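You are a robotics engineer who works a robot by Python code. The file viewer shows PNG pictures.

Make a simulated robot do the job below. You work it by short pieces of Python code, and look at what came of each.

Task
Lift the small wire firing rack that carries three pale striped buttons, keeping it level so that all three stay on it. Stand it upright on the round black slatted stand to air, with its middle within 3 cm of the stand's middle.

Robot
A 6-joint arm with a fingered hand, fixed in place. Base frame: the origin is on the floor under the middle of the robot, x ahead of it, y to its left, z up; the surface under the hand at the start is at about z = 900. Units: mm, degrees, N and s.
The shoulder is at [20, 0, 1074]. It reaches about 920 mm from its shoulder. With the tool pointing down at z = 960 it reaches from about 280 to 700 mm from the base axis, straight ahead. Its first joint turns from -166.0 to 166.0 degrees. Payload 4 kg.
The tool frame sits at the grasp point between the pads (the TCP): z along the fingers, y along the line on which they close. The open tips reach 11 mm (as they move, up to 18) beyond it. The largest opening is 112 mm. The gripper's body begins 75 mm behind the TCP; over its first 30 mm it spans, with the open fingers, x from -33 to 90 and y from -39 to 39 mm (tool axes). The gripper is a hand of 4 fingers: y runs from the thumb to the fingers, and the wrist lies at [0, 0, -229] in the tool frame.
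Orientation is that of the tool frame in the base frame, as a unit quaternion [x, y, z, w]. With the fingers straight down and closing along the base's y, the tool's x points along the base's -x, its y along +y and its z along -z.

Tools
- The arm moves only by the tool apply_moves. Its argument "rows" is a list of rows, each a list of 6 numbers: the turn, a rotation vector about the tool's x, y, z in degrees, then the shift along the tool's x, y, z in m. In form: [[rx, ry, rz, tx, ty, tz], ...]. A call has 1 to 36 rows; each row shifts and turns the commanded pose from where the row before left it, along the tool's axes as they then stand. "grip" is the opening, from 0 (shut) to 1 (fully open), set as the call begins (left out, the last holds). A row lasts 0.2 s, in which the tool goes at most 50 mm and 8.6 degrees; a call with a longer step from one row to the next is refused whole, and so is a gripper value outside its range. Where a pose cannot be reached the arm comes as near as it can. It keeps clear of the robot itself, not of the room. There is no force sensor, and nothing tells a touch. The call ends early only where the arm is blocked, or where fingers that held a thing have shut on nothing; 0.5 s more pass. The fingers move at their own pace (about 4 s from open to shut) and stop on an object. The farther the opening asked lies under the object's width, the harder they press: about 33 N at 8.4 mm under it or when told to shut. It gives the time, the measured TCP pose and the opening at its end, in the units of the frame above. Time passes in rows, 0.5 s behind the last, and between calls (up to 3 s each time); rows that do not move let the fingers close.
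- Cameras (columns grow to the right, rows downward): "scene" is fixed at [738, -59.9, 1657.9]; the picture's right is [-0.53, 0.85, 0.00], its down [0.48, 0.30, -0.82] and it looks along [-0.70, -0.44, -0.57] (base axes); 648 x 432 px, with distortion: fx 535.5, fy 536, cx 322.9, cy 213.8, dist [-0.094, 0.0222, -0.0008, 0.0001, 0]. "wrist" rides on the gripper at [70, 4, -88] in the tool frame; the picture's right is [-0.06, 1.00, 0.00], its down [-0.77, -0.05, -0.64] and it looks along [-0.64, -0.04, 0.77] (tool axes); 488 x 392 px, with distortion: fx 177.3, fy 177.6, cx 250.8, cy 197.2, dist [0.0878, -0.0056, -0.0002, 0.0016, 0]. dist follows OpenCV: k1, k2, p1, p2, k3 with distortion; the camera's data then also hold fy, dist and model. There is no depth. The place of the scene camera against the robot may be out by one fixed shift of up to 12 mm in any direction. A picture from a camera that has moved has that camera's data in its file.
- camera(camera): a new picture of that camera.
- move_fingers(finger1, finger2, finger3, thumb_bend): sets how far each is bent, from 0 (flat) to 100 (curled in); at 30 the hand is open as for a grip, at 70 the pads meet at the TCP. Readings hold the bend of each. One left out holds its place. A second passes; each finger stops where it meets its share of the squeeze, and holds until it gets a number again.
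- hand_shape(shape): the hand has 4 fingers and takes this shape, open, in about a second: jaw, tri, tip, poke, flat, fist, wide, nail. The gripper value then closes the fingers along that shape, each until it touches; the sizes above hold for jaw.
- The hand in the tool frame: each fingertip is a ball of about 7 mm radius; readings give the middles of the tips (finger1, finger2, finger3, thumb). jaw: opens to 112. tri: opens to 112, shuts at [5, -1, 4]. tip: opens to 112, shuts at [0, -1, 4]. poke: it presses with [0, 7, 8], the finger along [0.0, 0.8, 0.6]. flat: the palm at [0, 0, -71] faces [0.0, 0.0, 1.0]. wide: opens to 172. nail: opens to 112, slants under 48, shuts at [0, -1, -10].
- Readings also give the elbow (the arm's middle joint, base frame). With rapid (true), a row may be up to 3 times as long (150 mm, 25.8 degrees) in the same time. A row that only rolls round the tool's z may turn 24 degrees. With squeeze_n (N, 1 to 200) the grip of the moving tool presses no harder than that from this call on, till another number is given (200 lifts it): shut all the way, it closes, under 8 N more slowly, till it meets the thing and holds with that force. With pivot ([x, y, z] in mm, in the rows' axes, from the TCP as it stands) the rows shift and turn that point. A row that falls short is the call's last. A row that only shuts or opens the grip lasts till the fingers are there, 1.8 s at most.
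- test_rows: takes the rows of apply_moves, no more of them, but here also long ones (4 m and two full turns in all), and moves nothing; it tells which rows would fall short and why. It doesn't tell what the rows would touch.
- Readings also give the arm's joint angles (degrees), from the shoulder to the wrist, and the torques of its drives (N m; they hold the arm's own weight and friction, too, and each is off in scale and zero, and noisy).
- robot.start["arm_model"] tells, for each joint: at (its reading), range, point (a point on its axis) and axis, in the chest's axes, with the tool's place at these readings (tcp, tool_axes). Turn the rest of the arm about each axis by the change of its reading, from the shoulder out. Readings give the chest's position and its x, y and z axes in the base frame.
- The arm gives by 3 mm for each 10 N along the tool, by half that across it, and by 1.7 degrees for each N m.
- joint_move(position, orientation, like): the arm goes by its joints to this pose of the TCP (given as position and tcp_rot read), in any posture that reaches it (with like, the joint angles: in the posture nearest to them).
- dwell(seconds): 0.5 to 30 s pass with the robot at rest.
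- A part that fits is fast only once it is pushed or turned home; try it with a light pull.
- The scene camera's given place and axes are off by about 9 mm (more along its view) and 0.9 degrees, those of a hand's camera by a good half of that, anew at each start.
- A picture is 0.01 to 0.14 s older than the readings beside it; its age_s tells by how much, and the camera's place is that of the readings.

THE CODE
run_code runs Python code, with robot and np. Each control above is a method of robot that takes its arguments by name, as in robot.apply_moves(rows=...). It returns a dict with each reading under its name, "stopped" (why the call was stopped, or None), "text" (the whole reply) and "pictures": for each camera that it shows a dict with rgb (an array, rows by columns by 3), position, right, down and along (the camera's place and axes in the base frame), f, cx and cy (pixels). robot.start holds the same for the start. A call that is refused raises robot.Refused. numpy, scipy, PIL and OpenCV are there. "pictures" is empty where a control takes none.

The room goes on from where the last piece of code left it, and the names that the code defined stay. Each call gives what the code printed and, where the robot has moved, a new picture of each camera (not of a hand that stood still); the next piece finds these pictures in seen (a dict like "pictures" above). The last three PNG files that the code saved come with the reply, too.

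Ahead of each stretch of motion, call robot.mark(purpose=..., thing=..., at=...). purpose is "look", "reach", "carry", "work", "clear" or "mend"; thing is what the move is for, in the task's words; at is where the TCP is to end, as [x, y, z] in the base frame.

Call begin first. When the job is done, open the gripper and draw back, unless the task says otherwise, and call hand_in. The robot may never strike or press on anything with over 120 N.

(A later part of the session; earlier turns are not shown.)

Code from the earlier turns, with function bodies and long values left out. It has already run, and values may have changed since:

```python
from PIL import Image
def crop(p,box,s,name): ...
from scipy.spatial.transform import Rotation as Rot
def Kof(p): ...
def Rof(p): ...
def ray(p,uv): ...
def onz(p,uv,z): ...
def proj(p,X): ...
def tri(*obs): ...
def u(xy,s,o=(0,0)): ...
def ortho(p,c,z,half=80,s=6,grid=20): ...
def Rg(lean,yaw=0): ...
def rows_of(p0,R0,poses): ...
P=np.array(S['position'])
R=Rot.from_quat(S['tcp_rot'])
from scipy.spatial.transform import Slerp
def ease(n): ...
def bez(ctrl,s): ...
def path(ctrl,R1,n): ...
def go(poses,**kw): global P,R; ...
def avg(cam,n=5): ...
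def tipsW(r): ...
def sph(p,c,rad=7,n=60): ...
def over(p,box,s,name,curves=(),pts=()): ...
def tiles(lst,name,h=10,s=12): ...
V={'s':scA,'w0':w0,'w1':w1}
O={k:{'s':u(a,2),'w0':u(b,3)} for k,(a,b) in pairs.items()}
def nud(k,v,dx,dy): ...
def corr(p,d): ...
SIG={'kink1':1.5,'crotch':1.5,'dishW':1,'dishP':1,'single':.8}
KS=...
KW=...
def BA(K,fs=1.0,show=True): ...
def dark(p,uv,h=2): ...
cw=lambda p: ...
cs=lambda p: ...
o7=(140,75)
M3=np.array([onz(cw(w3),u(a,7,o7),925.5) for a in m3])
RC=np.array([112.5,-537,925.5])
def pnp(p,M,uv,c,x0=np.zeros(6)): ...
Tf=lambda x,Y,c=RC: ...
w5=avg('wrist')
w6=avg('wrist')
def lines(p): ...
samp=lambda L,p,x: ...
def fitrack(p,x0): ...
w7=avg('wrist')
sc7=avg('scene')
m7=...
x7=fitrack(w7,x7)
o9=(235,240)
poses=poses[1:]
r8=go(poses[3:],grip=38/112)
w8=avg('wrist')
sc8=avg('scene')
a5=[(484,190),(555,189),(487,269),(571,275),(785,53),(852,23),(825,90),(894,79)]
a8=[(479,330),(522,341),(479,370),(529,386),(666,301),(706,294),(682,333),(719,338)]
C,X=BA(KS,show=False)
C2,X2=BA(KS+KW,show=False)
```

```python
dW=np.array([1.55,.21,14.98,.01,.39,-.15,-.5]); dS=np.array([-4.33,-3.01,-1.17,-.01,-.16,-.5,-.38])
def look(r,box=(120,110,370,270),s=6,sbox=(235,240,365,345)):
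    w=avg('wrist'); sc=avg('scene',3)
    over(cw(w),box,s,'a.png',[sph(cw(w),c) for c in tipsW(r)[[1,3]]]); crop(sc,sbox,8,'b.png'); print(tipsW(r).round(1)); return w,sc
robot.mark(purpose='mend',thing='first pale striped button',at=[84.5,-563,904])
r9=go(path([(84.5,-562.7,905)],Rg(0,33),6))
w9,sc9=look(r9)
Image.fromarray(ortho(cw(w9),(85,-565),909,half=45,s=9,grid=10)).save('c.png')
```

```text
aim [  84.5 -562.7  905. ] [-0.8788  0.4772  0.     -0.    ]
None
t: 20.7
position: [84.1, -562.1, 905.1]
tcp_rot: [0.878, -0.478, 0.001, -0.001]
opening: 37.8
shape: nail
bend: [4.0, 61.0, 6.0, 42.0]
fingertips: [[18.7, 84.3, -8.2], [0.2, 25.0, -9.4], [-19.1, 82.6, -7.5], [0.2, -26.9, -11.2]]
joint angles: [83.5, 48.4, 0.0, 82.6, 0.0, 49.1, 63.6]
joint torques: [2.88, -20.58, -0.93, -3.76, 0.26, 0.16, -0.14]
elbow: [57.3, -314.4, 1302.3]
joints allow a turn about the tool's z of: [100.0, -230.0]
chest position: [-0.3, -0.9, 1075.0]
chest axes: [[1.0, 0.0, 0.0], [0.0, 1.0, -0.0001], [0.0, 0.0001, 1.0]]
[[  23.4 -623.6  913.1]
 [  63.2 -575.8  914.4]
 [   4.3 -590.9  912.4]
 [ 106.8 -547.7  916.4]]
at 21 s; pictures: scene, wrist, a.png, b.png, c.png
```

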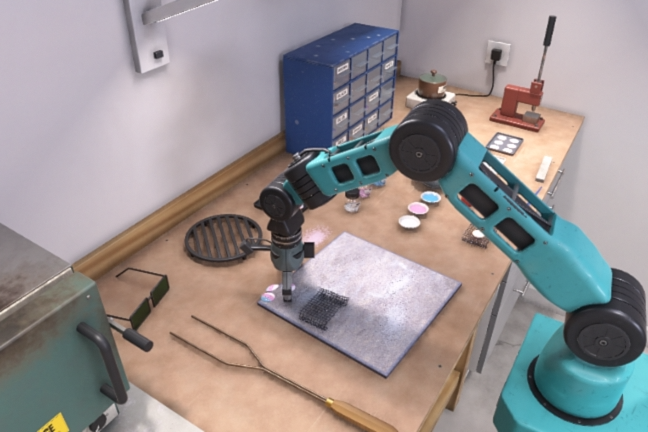

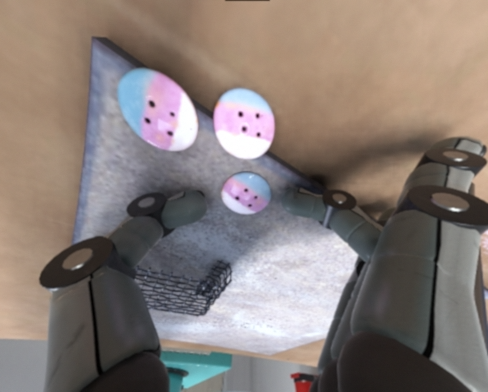

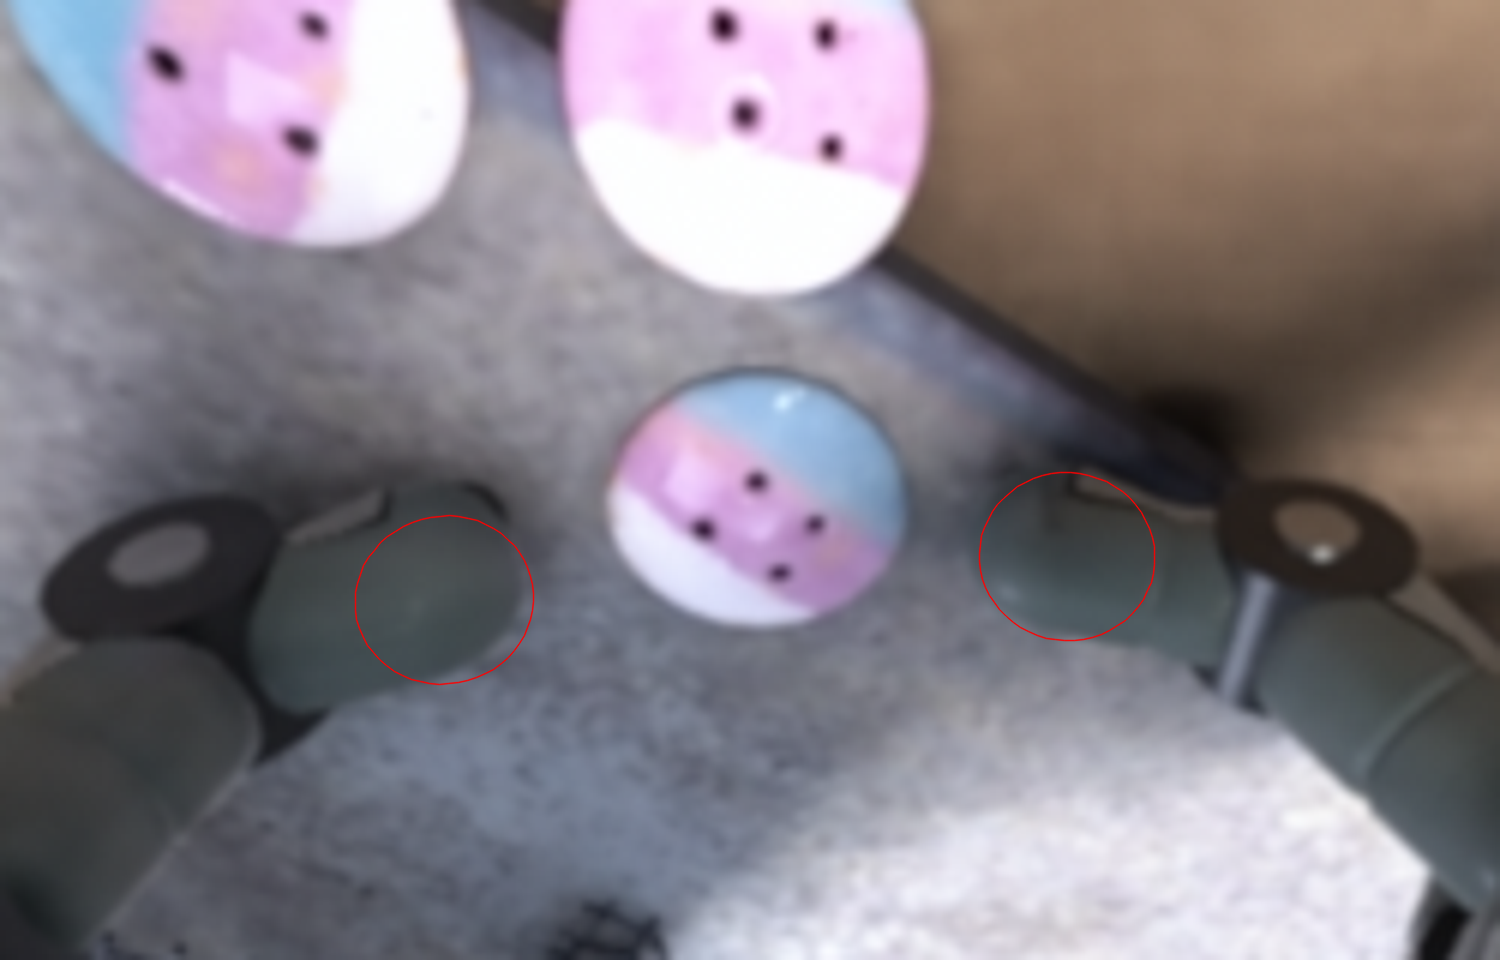

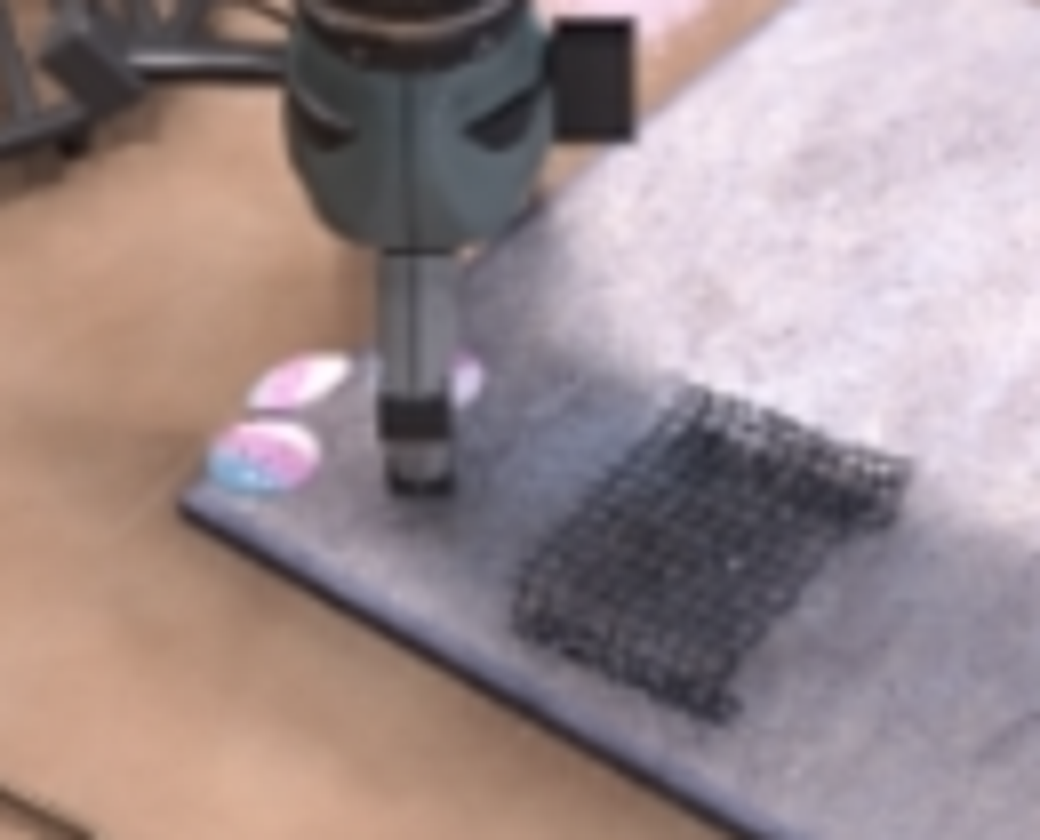

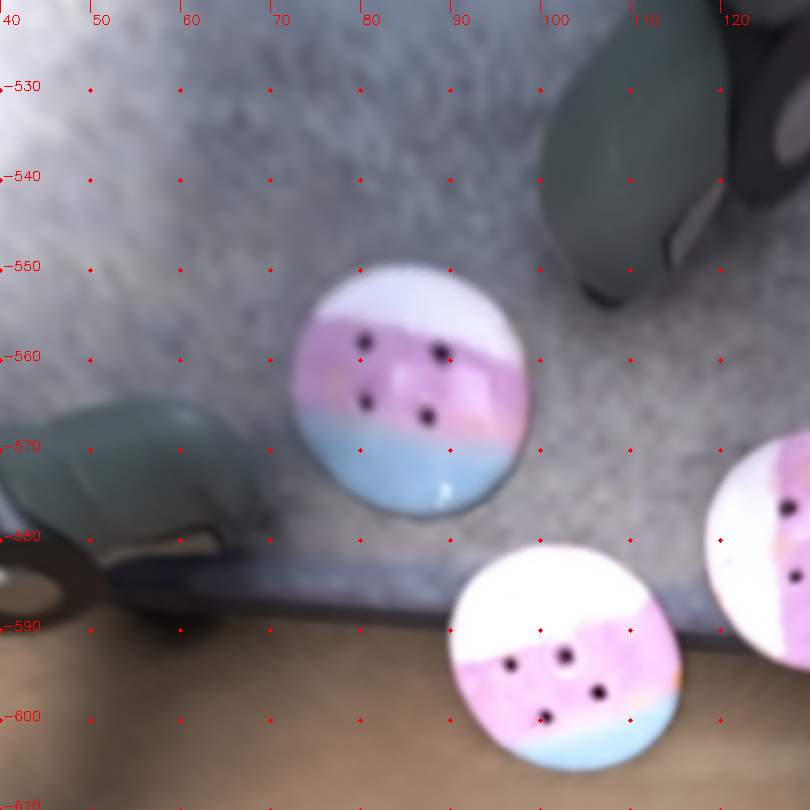

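```python
r10=go([(P,R)]*2,grip=0,squeeze_n=5)
w10,sc10=look(r10)
```

```text
aim [  84.5 -562.7  905. ] [-0.8788  0.4772  0.     -0.    ]
None
t: 22.4
position: [83.8, -562.2, 904.8]
tcp_rot: [0.878, -0.478, 0.001, -0.001]
opening: 19.9
shape: nail
bend: [13.0, 70.0, 13.0, 46.0]
fingertips: [[19.0, 75.5, -1.9], [-0.1, 15.0, -9.6], [-19.6, 76.1, -2.3], [-0.5, -21.1, -11.0]]
joint angles: [83.5, 48.4, 0.0, 82.6, 0.0, 49.1, 63.6]
joint torques: [1.63, -21.59, -0.9, -3.54, 0.04, 0.31, -0.08]
elbow: [57.7, -311.6, 1306.0]
joints allow a turn about the tool's z of: [100.0, -230.0]
chest position: [-0.3, -1.0, 1075.0]
chest axes: [[1.0, 0.0, 0.0], [0.0, 1.0, -0.0001], [0.0, 0.0001, 1.0]]
[[  30.7 -619.1  906.5]
 [  71.1 -570.3  914.4]
 [   9.2 -587.   906.9]
 [ 101.2 -550.3  915.9]]
at 22 s; pictures: scene, wrist, a.png, b.png
```

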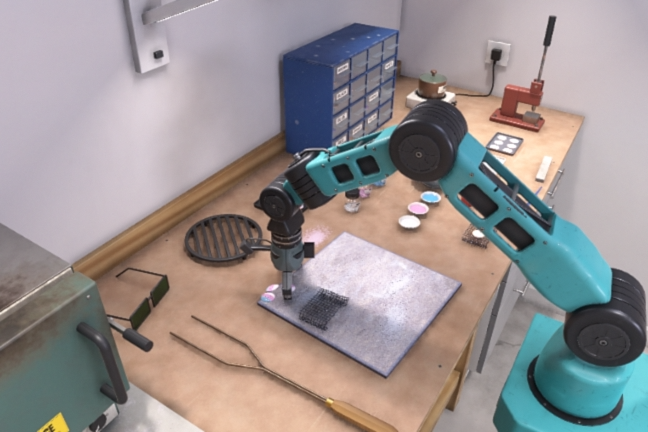

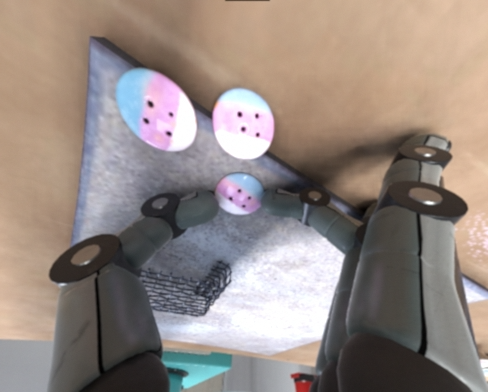

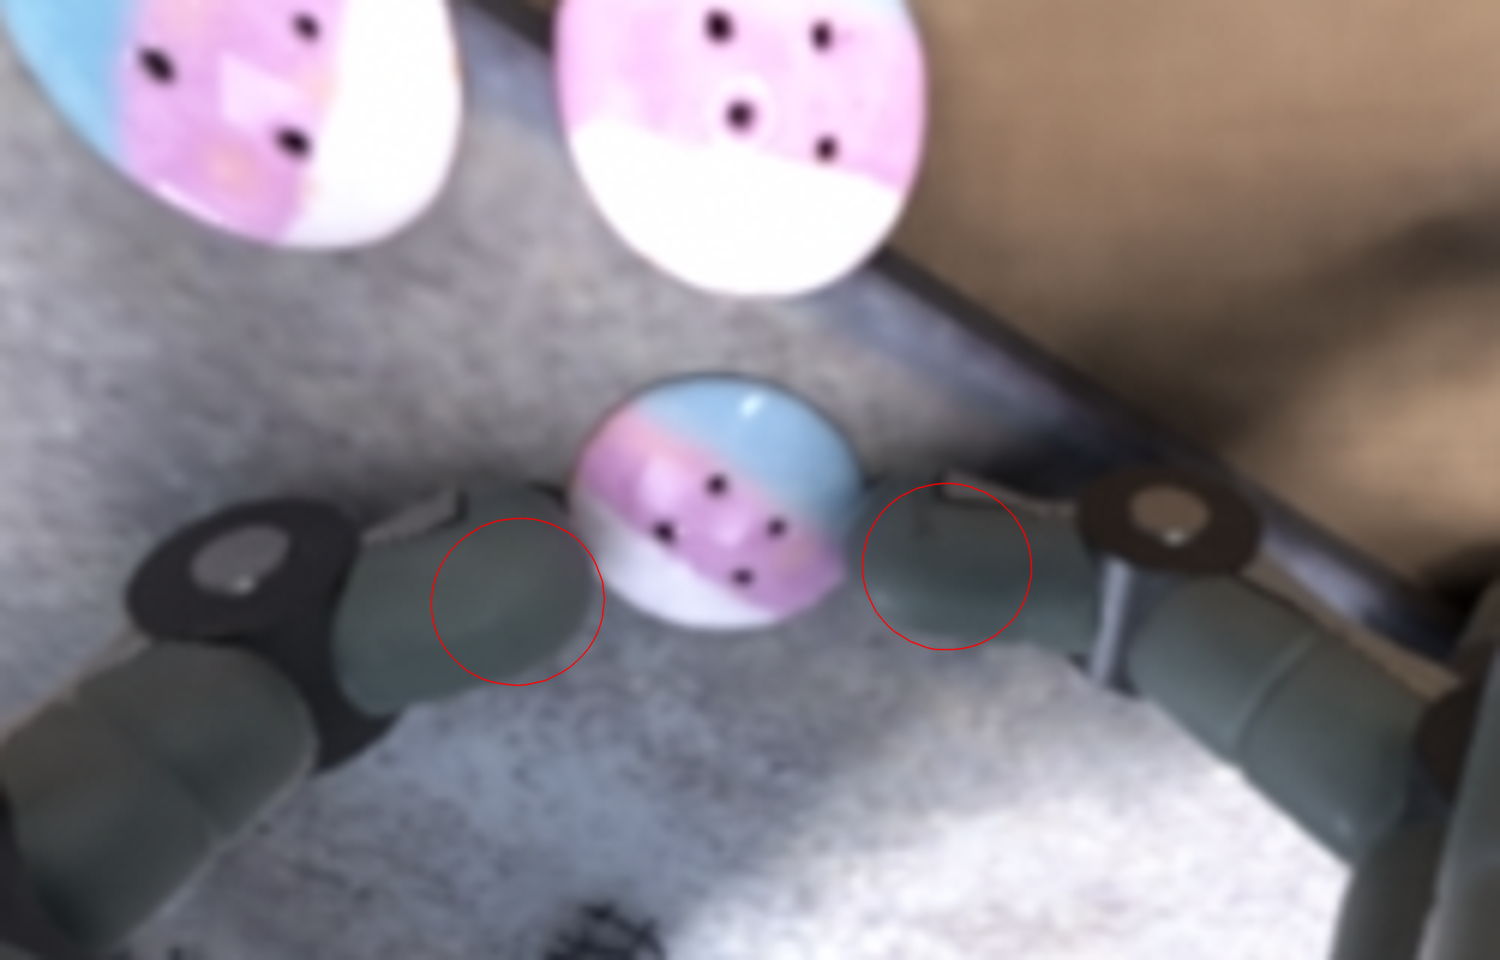

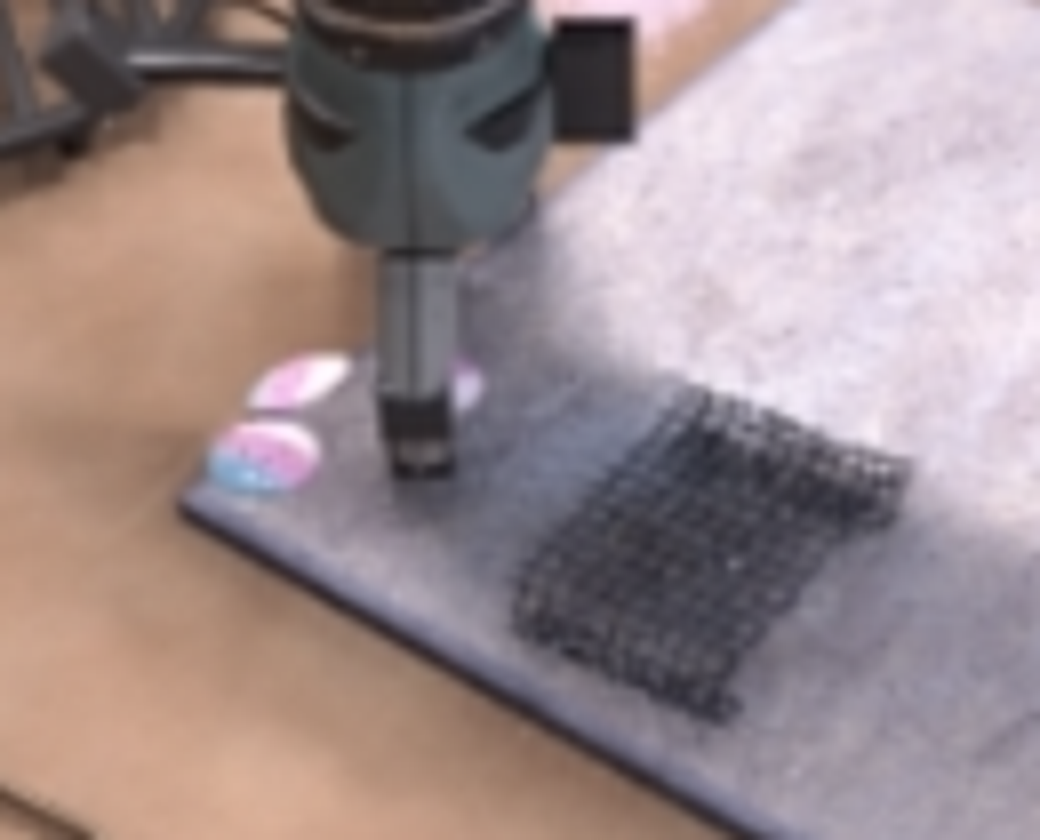

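```python
robot.mark(purpose='mend',thing='first pale striped button',at=[82,-473,924])
P0=P.copy()
r11=go([(P0+[0,0,d],R) for d in (3,9,17,25,30)])
w11,sc11=look(r11)
Image.fromarray(np.hstack([ortho(cw(w8),(105,-465),925.5,half=55,s=7,grid=10),ortho(cs(sc9),(105,-465),925.5,half=55,s=7,grid=10)])).save('c.png')
```

```text
aim [  84.5 -562.7  935. ] [-0.8788  0.4772  0.     -0.    ]
None
t: 23.7
position: [84.1, -563.3, 934.9]
tcp_rot: [0.878, -0.479, -0.001, 0.0]
opening: 18.6
shape: nail
bend: [13.0, 70.0, 17.0, 47.0]
fingertips: [[19.0, 75.5, -1.9], [0.0, 15.1, -9.3], [-19.0, 72.6, 0.4], [-0.5, -21.1, -11.0]]
joint angles: [83.5, 46.0, 0.0, 81.5, 0.0, 52.6, 63.6]
joint torques: [1.88, -22.32, -0.86, -4.59, 0.08, 0.26, -0.09]
elbow: [54.5, -300.7, 1318.2]
joints allow a turn about the tool's z of: [100.0, -230.0]
chest position: [-0.3, -1.0, 1075.0]
chest axes: [[1.0, 0.0, 0.0], [0.0, 1.0, 0.0], [0.0, 0.0, 1.0]]
[[  30.9 -620.1  936.8]
 [  71.4 -571.5  944.2]
 [  12.8 -586.6  934.6]
 [ 101.6 -551.5  945.9]]
at 24 s; pictures: scene, wrist, a.png, b.png, c.png
```

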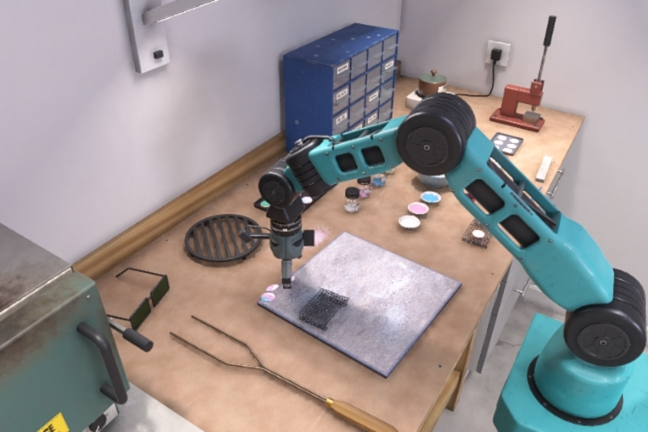

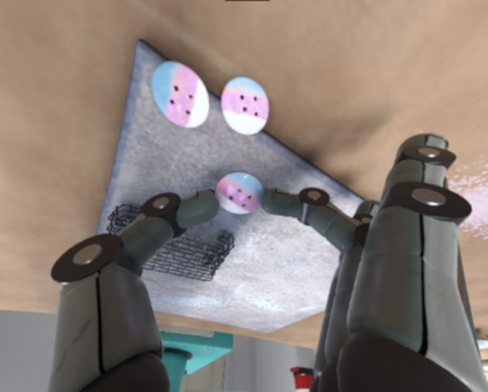

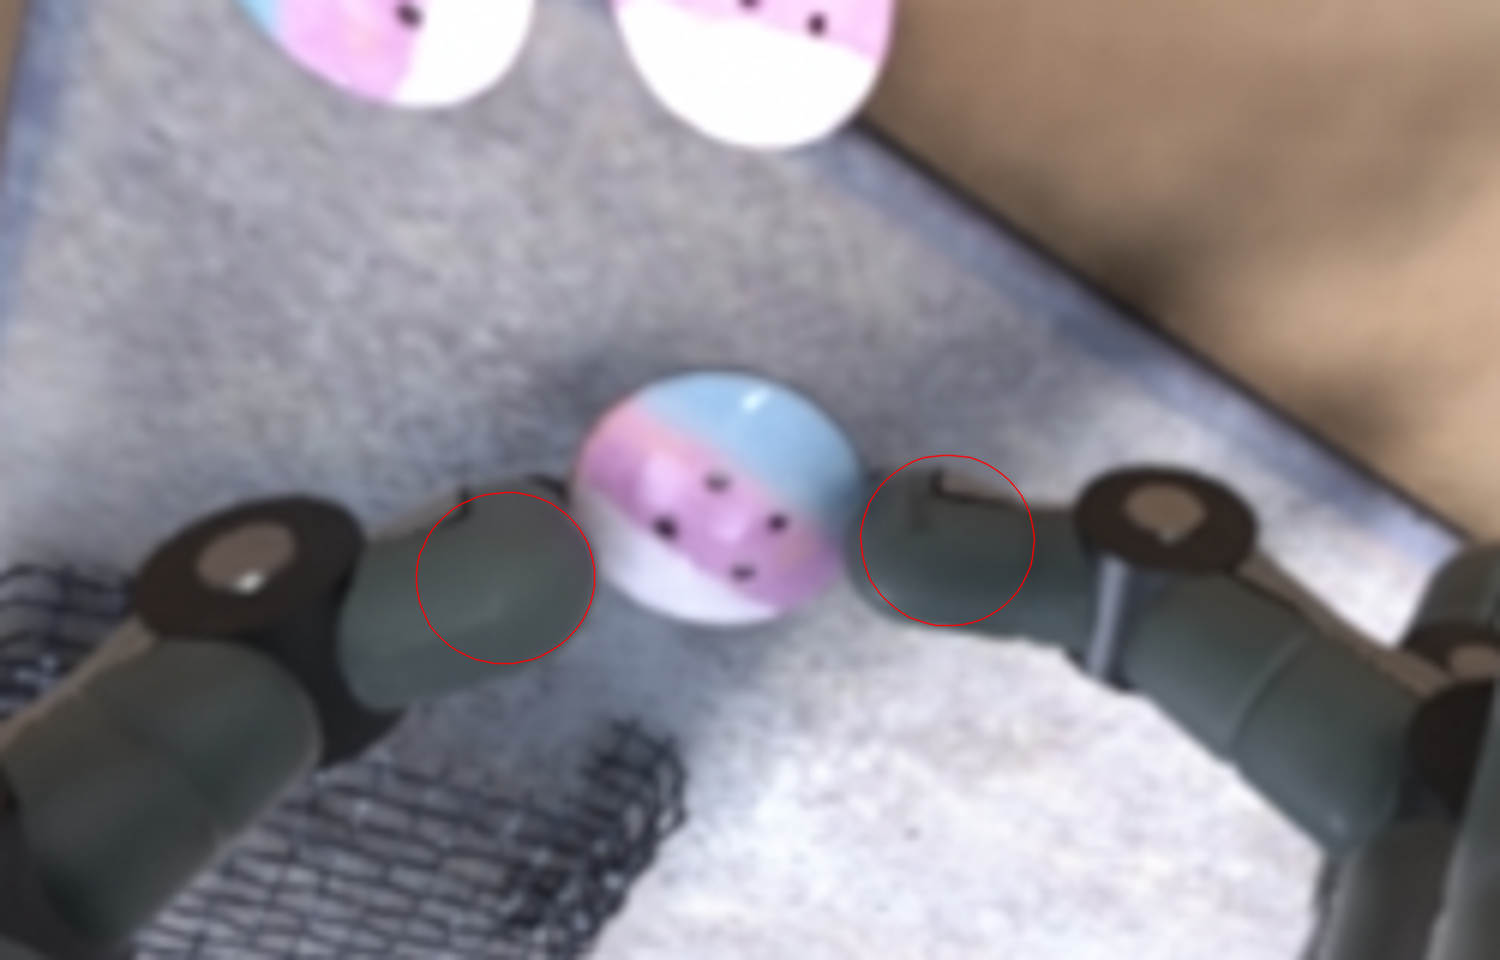

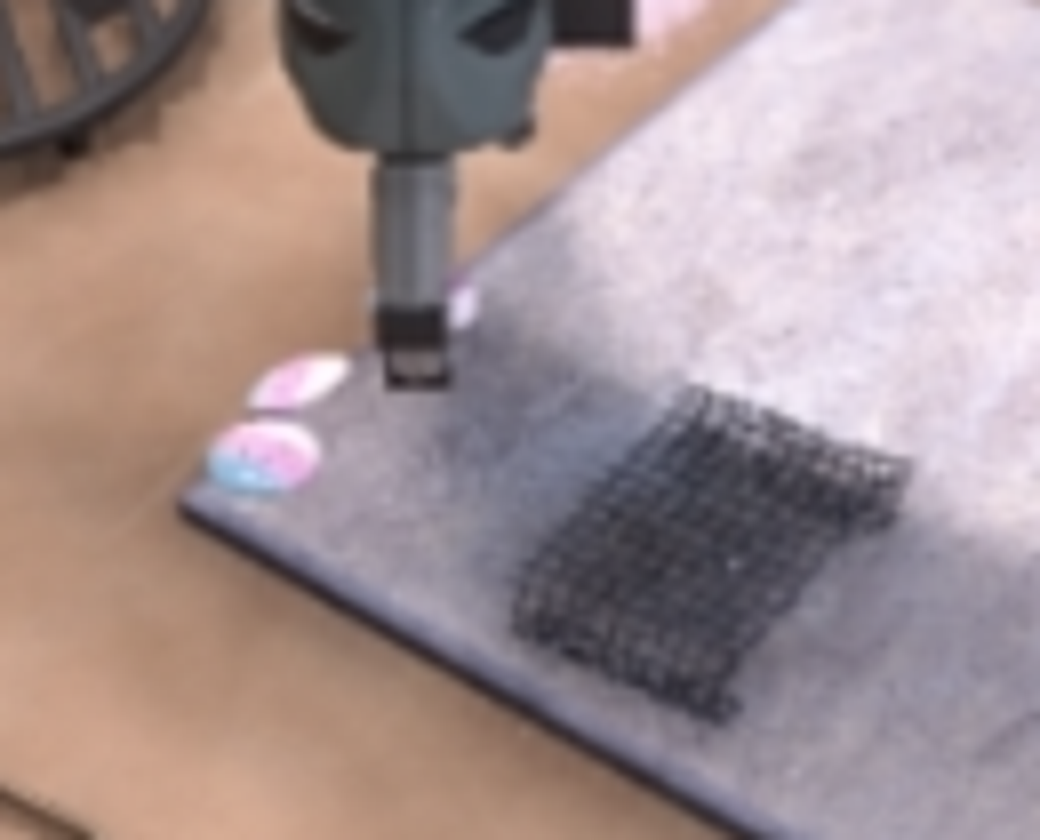

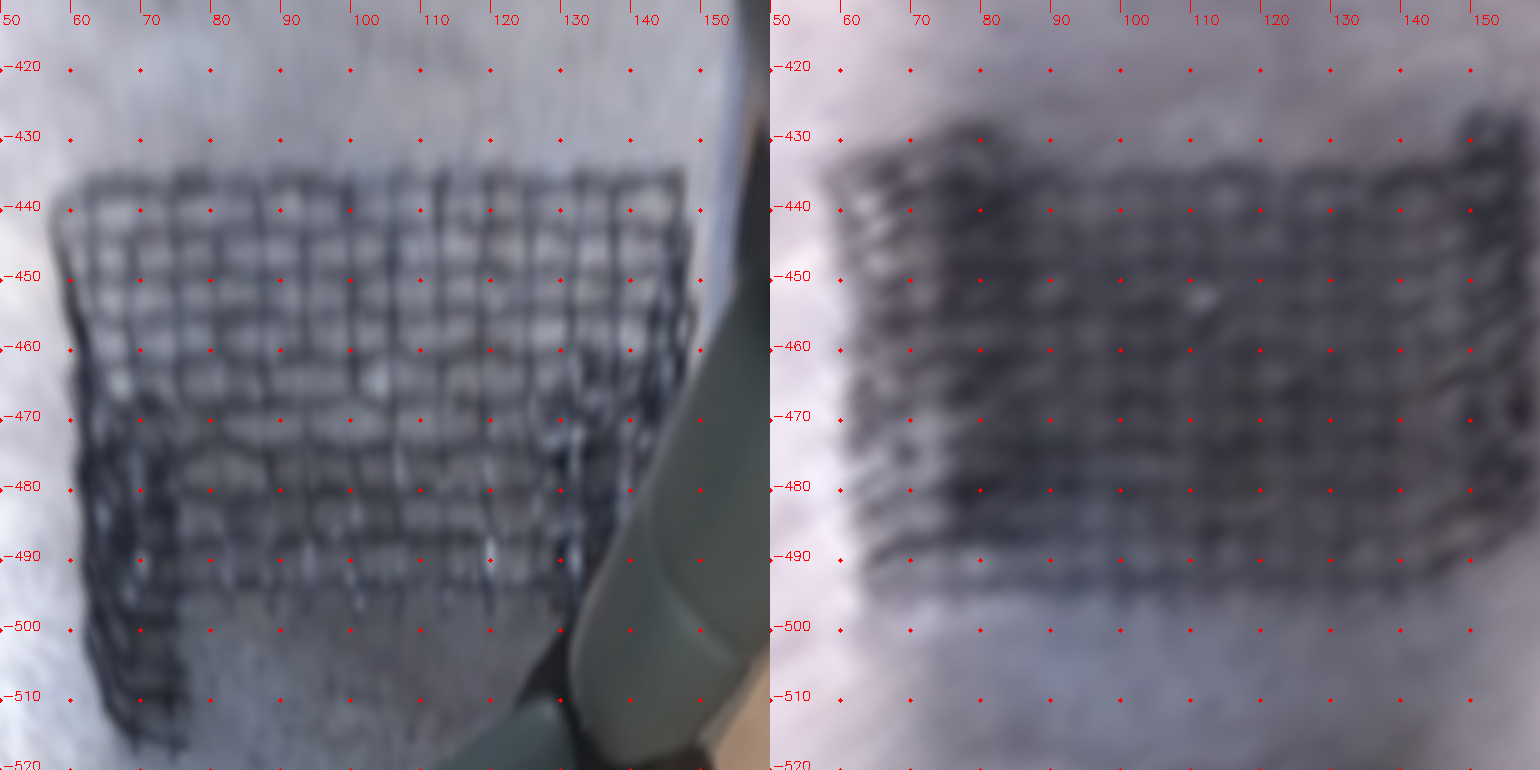

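```python
A=np.array([82-3.6,-473.5-1.2,924.8])
r12=go(path([(82,-520,942),A+[0,0,18],A],Rg(0,33),9))
w12,sc12=look(r12)
Image.fromarray(ortho(cw(w12),(105,-465),926,half=55,s=7,grid=10)).save('c.png')
```

```text
aim [  78.4 -474.7  924.8] [-0.8788  0.4772  0.      0.    ]
None
t: 25.8
position: [76.8, -474.5, 925.4]
tcp_rot: [0.878, -0.479, -0.001, -0.001]
opening: 18.6
shape: nail
bend: [13.0, 70.0, 17.0, 47.0]
fingertips: [[19.0, 75.5, -1.9], [0.0, 15.1, -9.3], [-19.0, 72.6, 0.4], [-0.5, -21.1, -11.0]]
joint angles: [83.1, 36.4, 0.0, 104.7, 0.0, 39.0, 64.1]
joint torques: [2.03, -19.07, -0.86, -3.6, 0.05, 0.17, -0.11]
elbow: [51.3, -259.8, 1364.7]
joints allow a turn about the tool's z of: [100.0, -230.0]
chest position: [-0.3, -1.0, 1075.0]
chest axes: [[1.0, 0.0, 0.0], [0.0, 1.0, 0.0], [0.0, 0.0, 1.0]]
[[  23.6 -531.3  927.2]
 [  64.1 -482.7  934.7]
 [   5.5 -497.8  925. ]
 [  94.3 -462.7  936.4]]
at 26 s; pictures: scene, wrist, a.png, b.png, c.png
```

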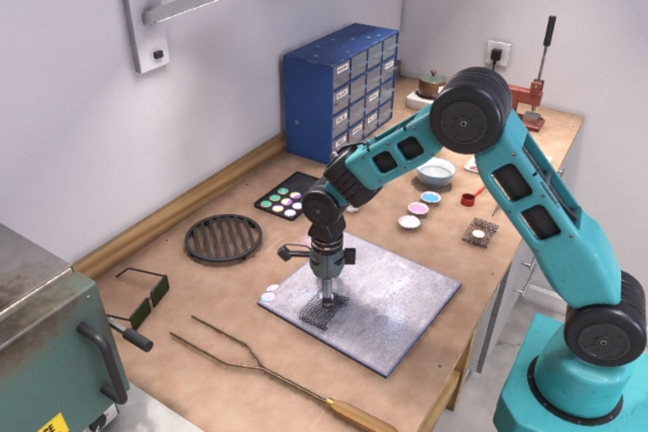

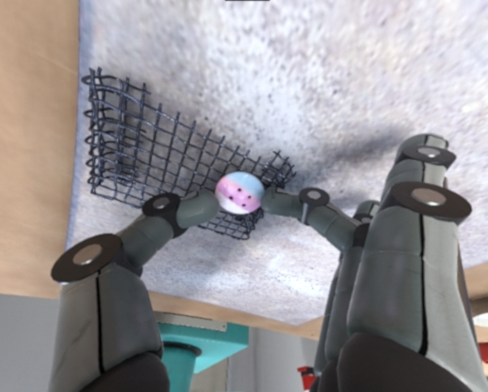

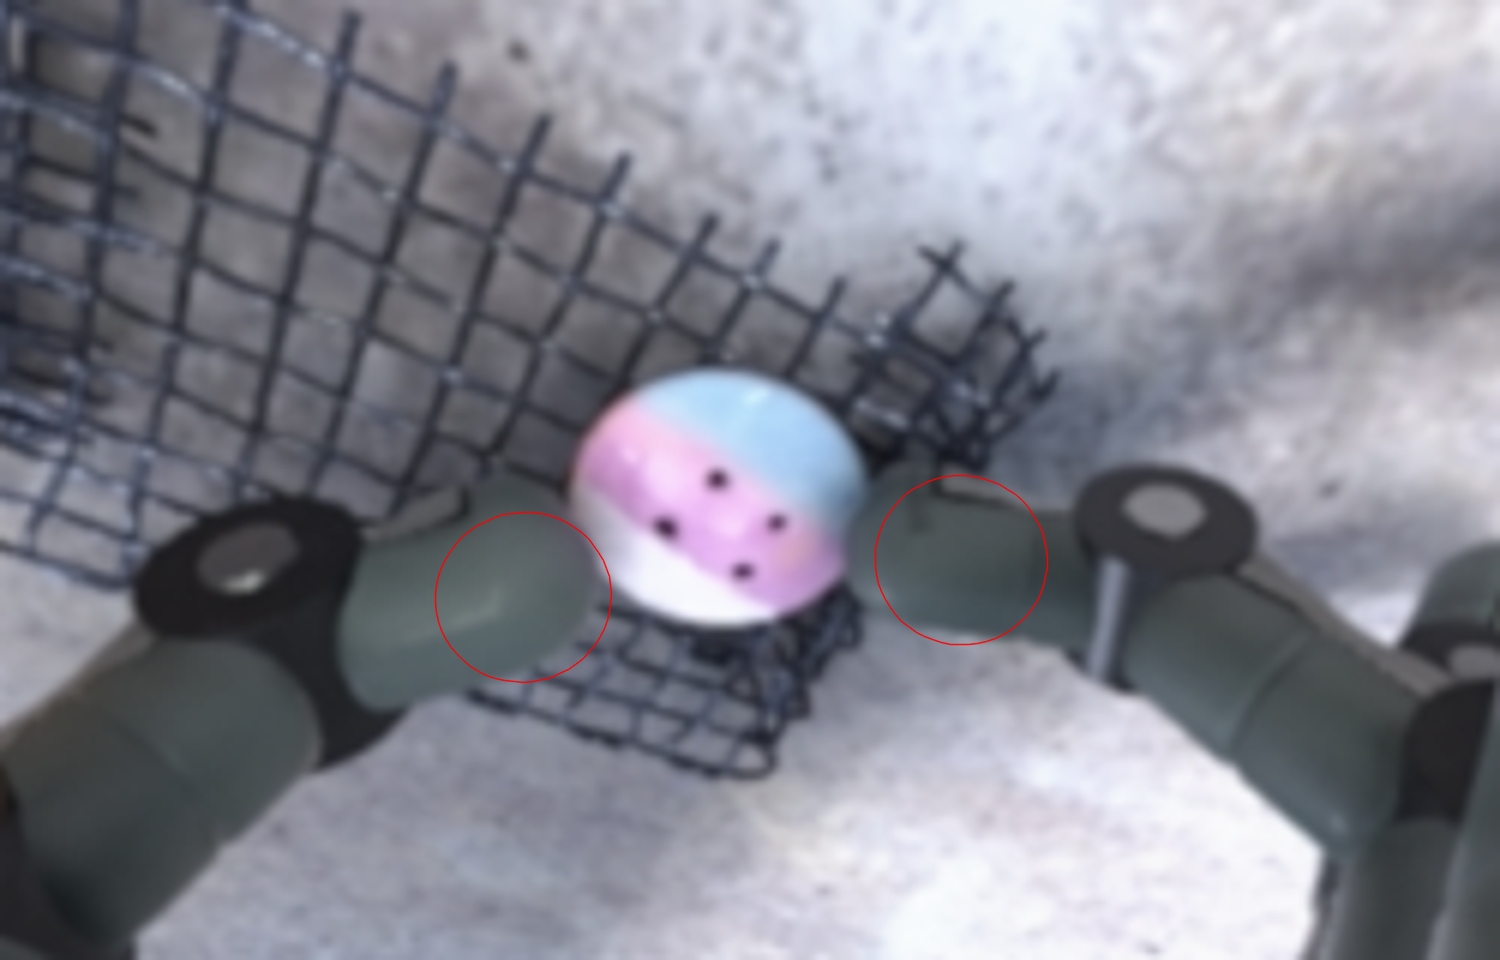

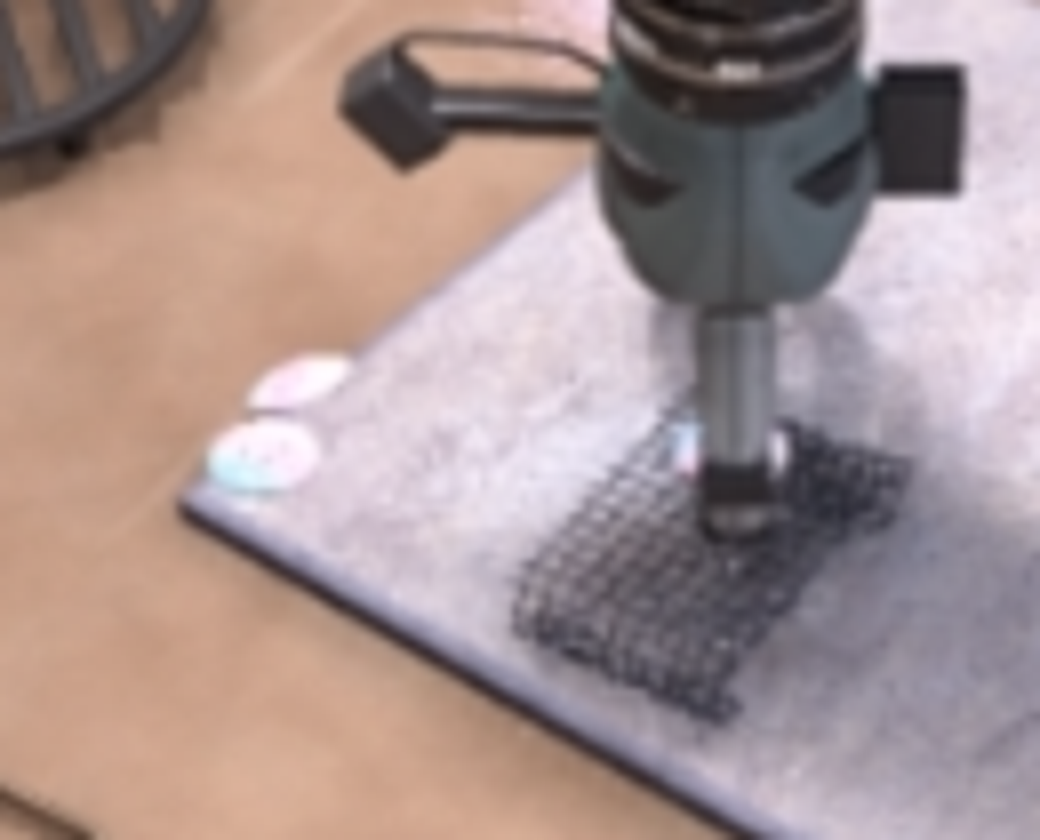

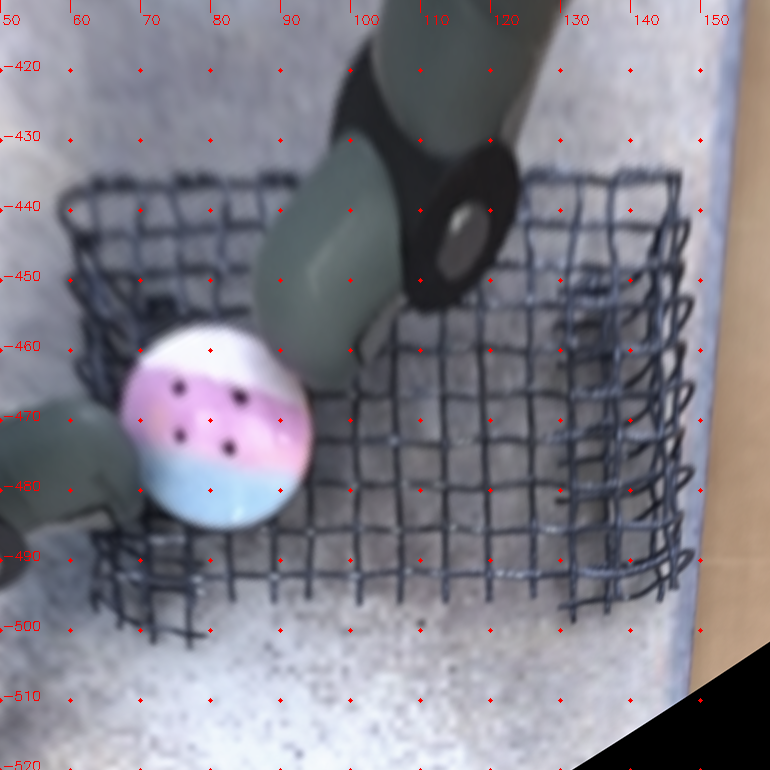

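```python
r=go([(P+[0,0,-1],R)]*2,grip=38/112)
robot.mark(purpose='mend',thing='second pale striped button',at=[131,-583.5,905])
P0=P.copy(); R0=R
B=np.array([131.2,-583.2,905.5])
ss=ease(13); sl=Slerp([0,1],Rot.concatenate([R,Rg(0,85)]))
sm=lambda a:(lambda t:t*t*(3-2*t))(np.clip(a,0,1))
poses=[(bez([P0,P0+[0,0,45],B+[0,0,60],B],s),sl(sm((s-.05)/.85))) for s in ss]
r13=go(poses)
w13,sc13=look(r13)
Image.fromarray(ortho(cw(w13),(125,-580),909,half=45,s=9,grid=10)).save('c.png')
```

```text
aim [  78.4 -474.7  923.8] [-0.8788  0.4772  0.      0.    ]
None
t: 26.7
position: [78.1, -474.1, 924.2]
tcp_rot: [0.878, -0.479, -0.001, -0.001]
opening: 21.9
shape: nail
bend: [13.0, 69.0, 17.0, 44.0]
fingertips: [[18.8, 76.7, -2.2], [0.2, 15.8, -9.7], [-19.0, 72.6, 0.4], [0.8, -21.2, -11.0]]
joint angles: [83.1, 36.5, 0.0, 104.8, 0.0, 38.9, 64.1]
joint torques: [1.89, -18.83, -1.05, -3.44, 0.1, 0.18, -0.08]
elbow: [53.1, -257.1, 1362.2]
joints allow a turn about the tool's z of: [100.0, -230.0]
chest position: [-0.3, -1.0, 1075.0]
chest axes: [[1.0, 0.0, 0.0], [0.0, 1.0, 0.0], [0.0, 0.0, 1.0]]
Traceback (most recent call last):
  File "code27", line 9, in <module>
    r13=go(poses)
  File "code5", line 14, in go
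    r=robot.apply_moves(rows=rows_of(P,R,poses),**kw)
Refused: row 6 steps farther than a row can; nothing moved
at 27 s; pictures: scene, wrist
```

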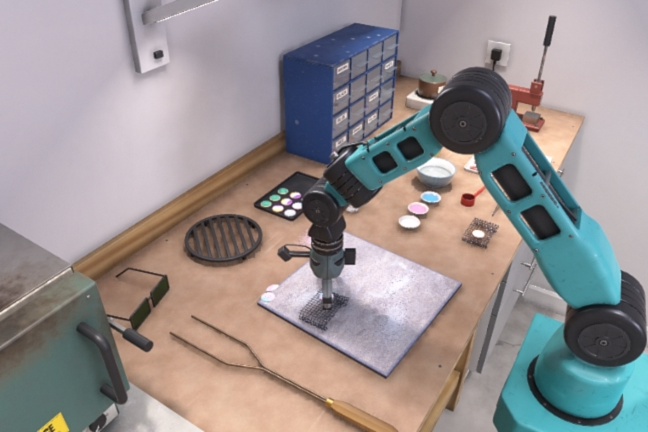

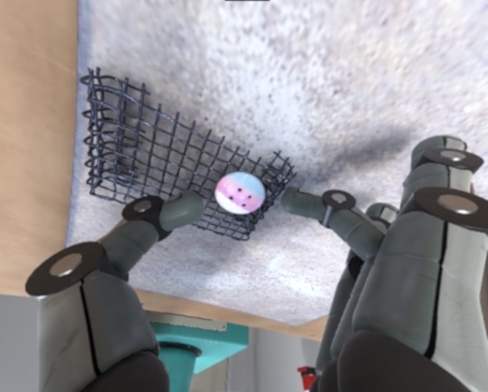

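```python
def hop(B,R1,n,up0=45,up1=60):
    sl=Slerp([0,1],Rot.concatenate([R,R1])); t=np.arange(1,n+1)/n
    return [(bez([P,P+[0,0,up0],np.array(B)+[0,0,up1],B],s),sl(sm((tt-.1)/.8))) for s,tt in zip(ease(n),t)]
r13=go(hop([131.2,-583.2,908.5],Rg(0,85),13))
w13,sc13=look(r13)
Image.fromarray(ortho(cw(w13),(125,-580),909,half=45,s=9,grid=10)).save('c.png')
```

```text
aim [ 131.2 -583.2  908.5] [-0.999   0.0436  0.     -0.    ]
None
t: 30.1
position: [130.4, -584.1, 908.0]
tcp_rot: [0.999, -0.042, -0.001, 0.001]
opening: 40.0
shape: nail
bend: [2.0, 60.0, 2.0, 42.0]
fingertips: [[19.0, 86.3, -10.2], [0.1, 26.0, -10.3], [-19.0, 86.3, -10.2], [0.2, -27.4, -11.0]]
joint angles: [79.2, 51.9, 0.0, 74.2, 0.0, 54.0, 15.7]
joint torques: [1.6, -23.77, -0.85, -4.83, 0.06, 0.29, -0.06]
elbow: [83.4, -322.3, 1284.4]
joints allow a turn about the tool's z of: [150.0, -180.0]
chest position: [-0.3, -1.0, 1075.0]
chest axes: [[1.0, 0.0, 0.0], [0.0, 1.0, 0.0], [0.0, 0.0, 1.0]]
[[ 142.1 -671.7  918.3]
 [ 128.3 -610.   918.4]
 [ 104.2 -668.5  918.4]
 [ 132.9 -556.8  918.9]]
at 30 s; pictures: scene, wrist, a.png, b.png, c.png
```

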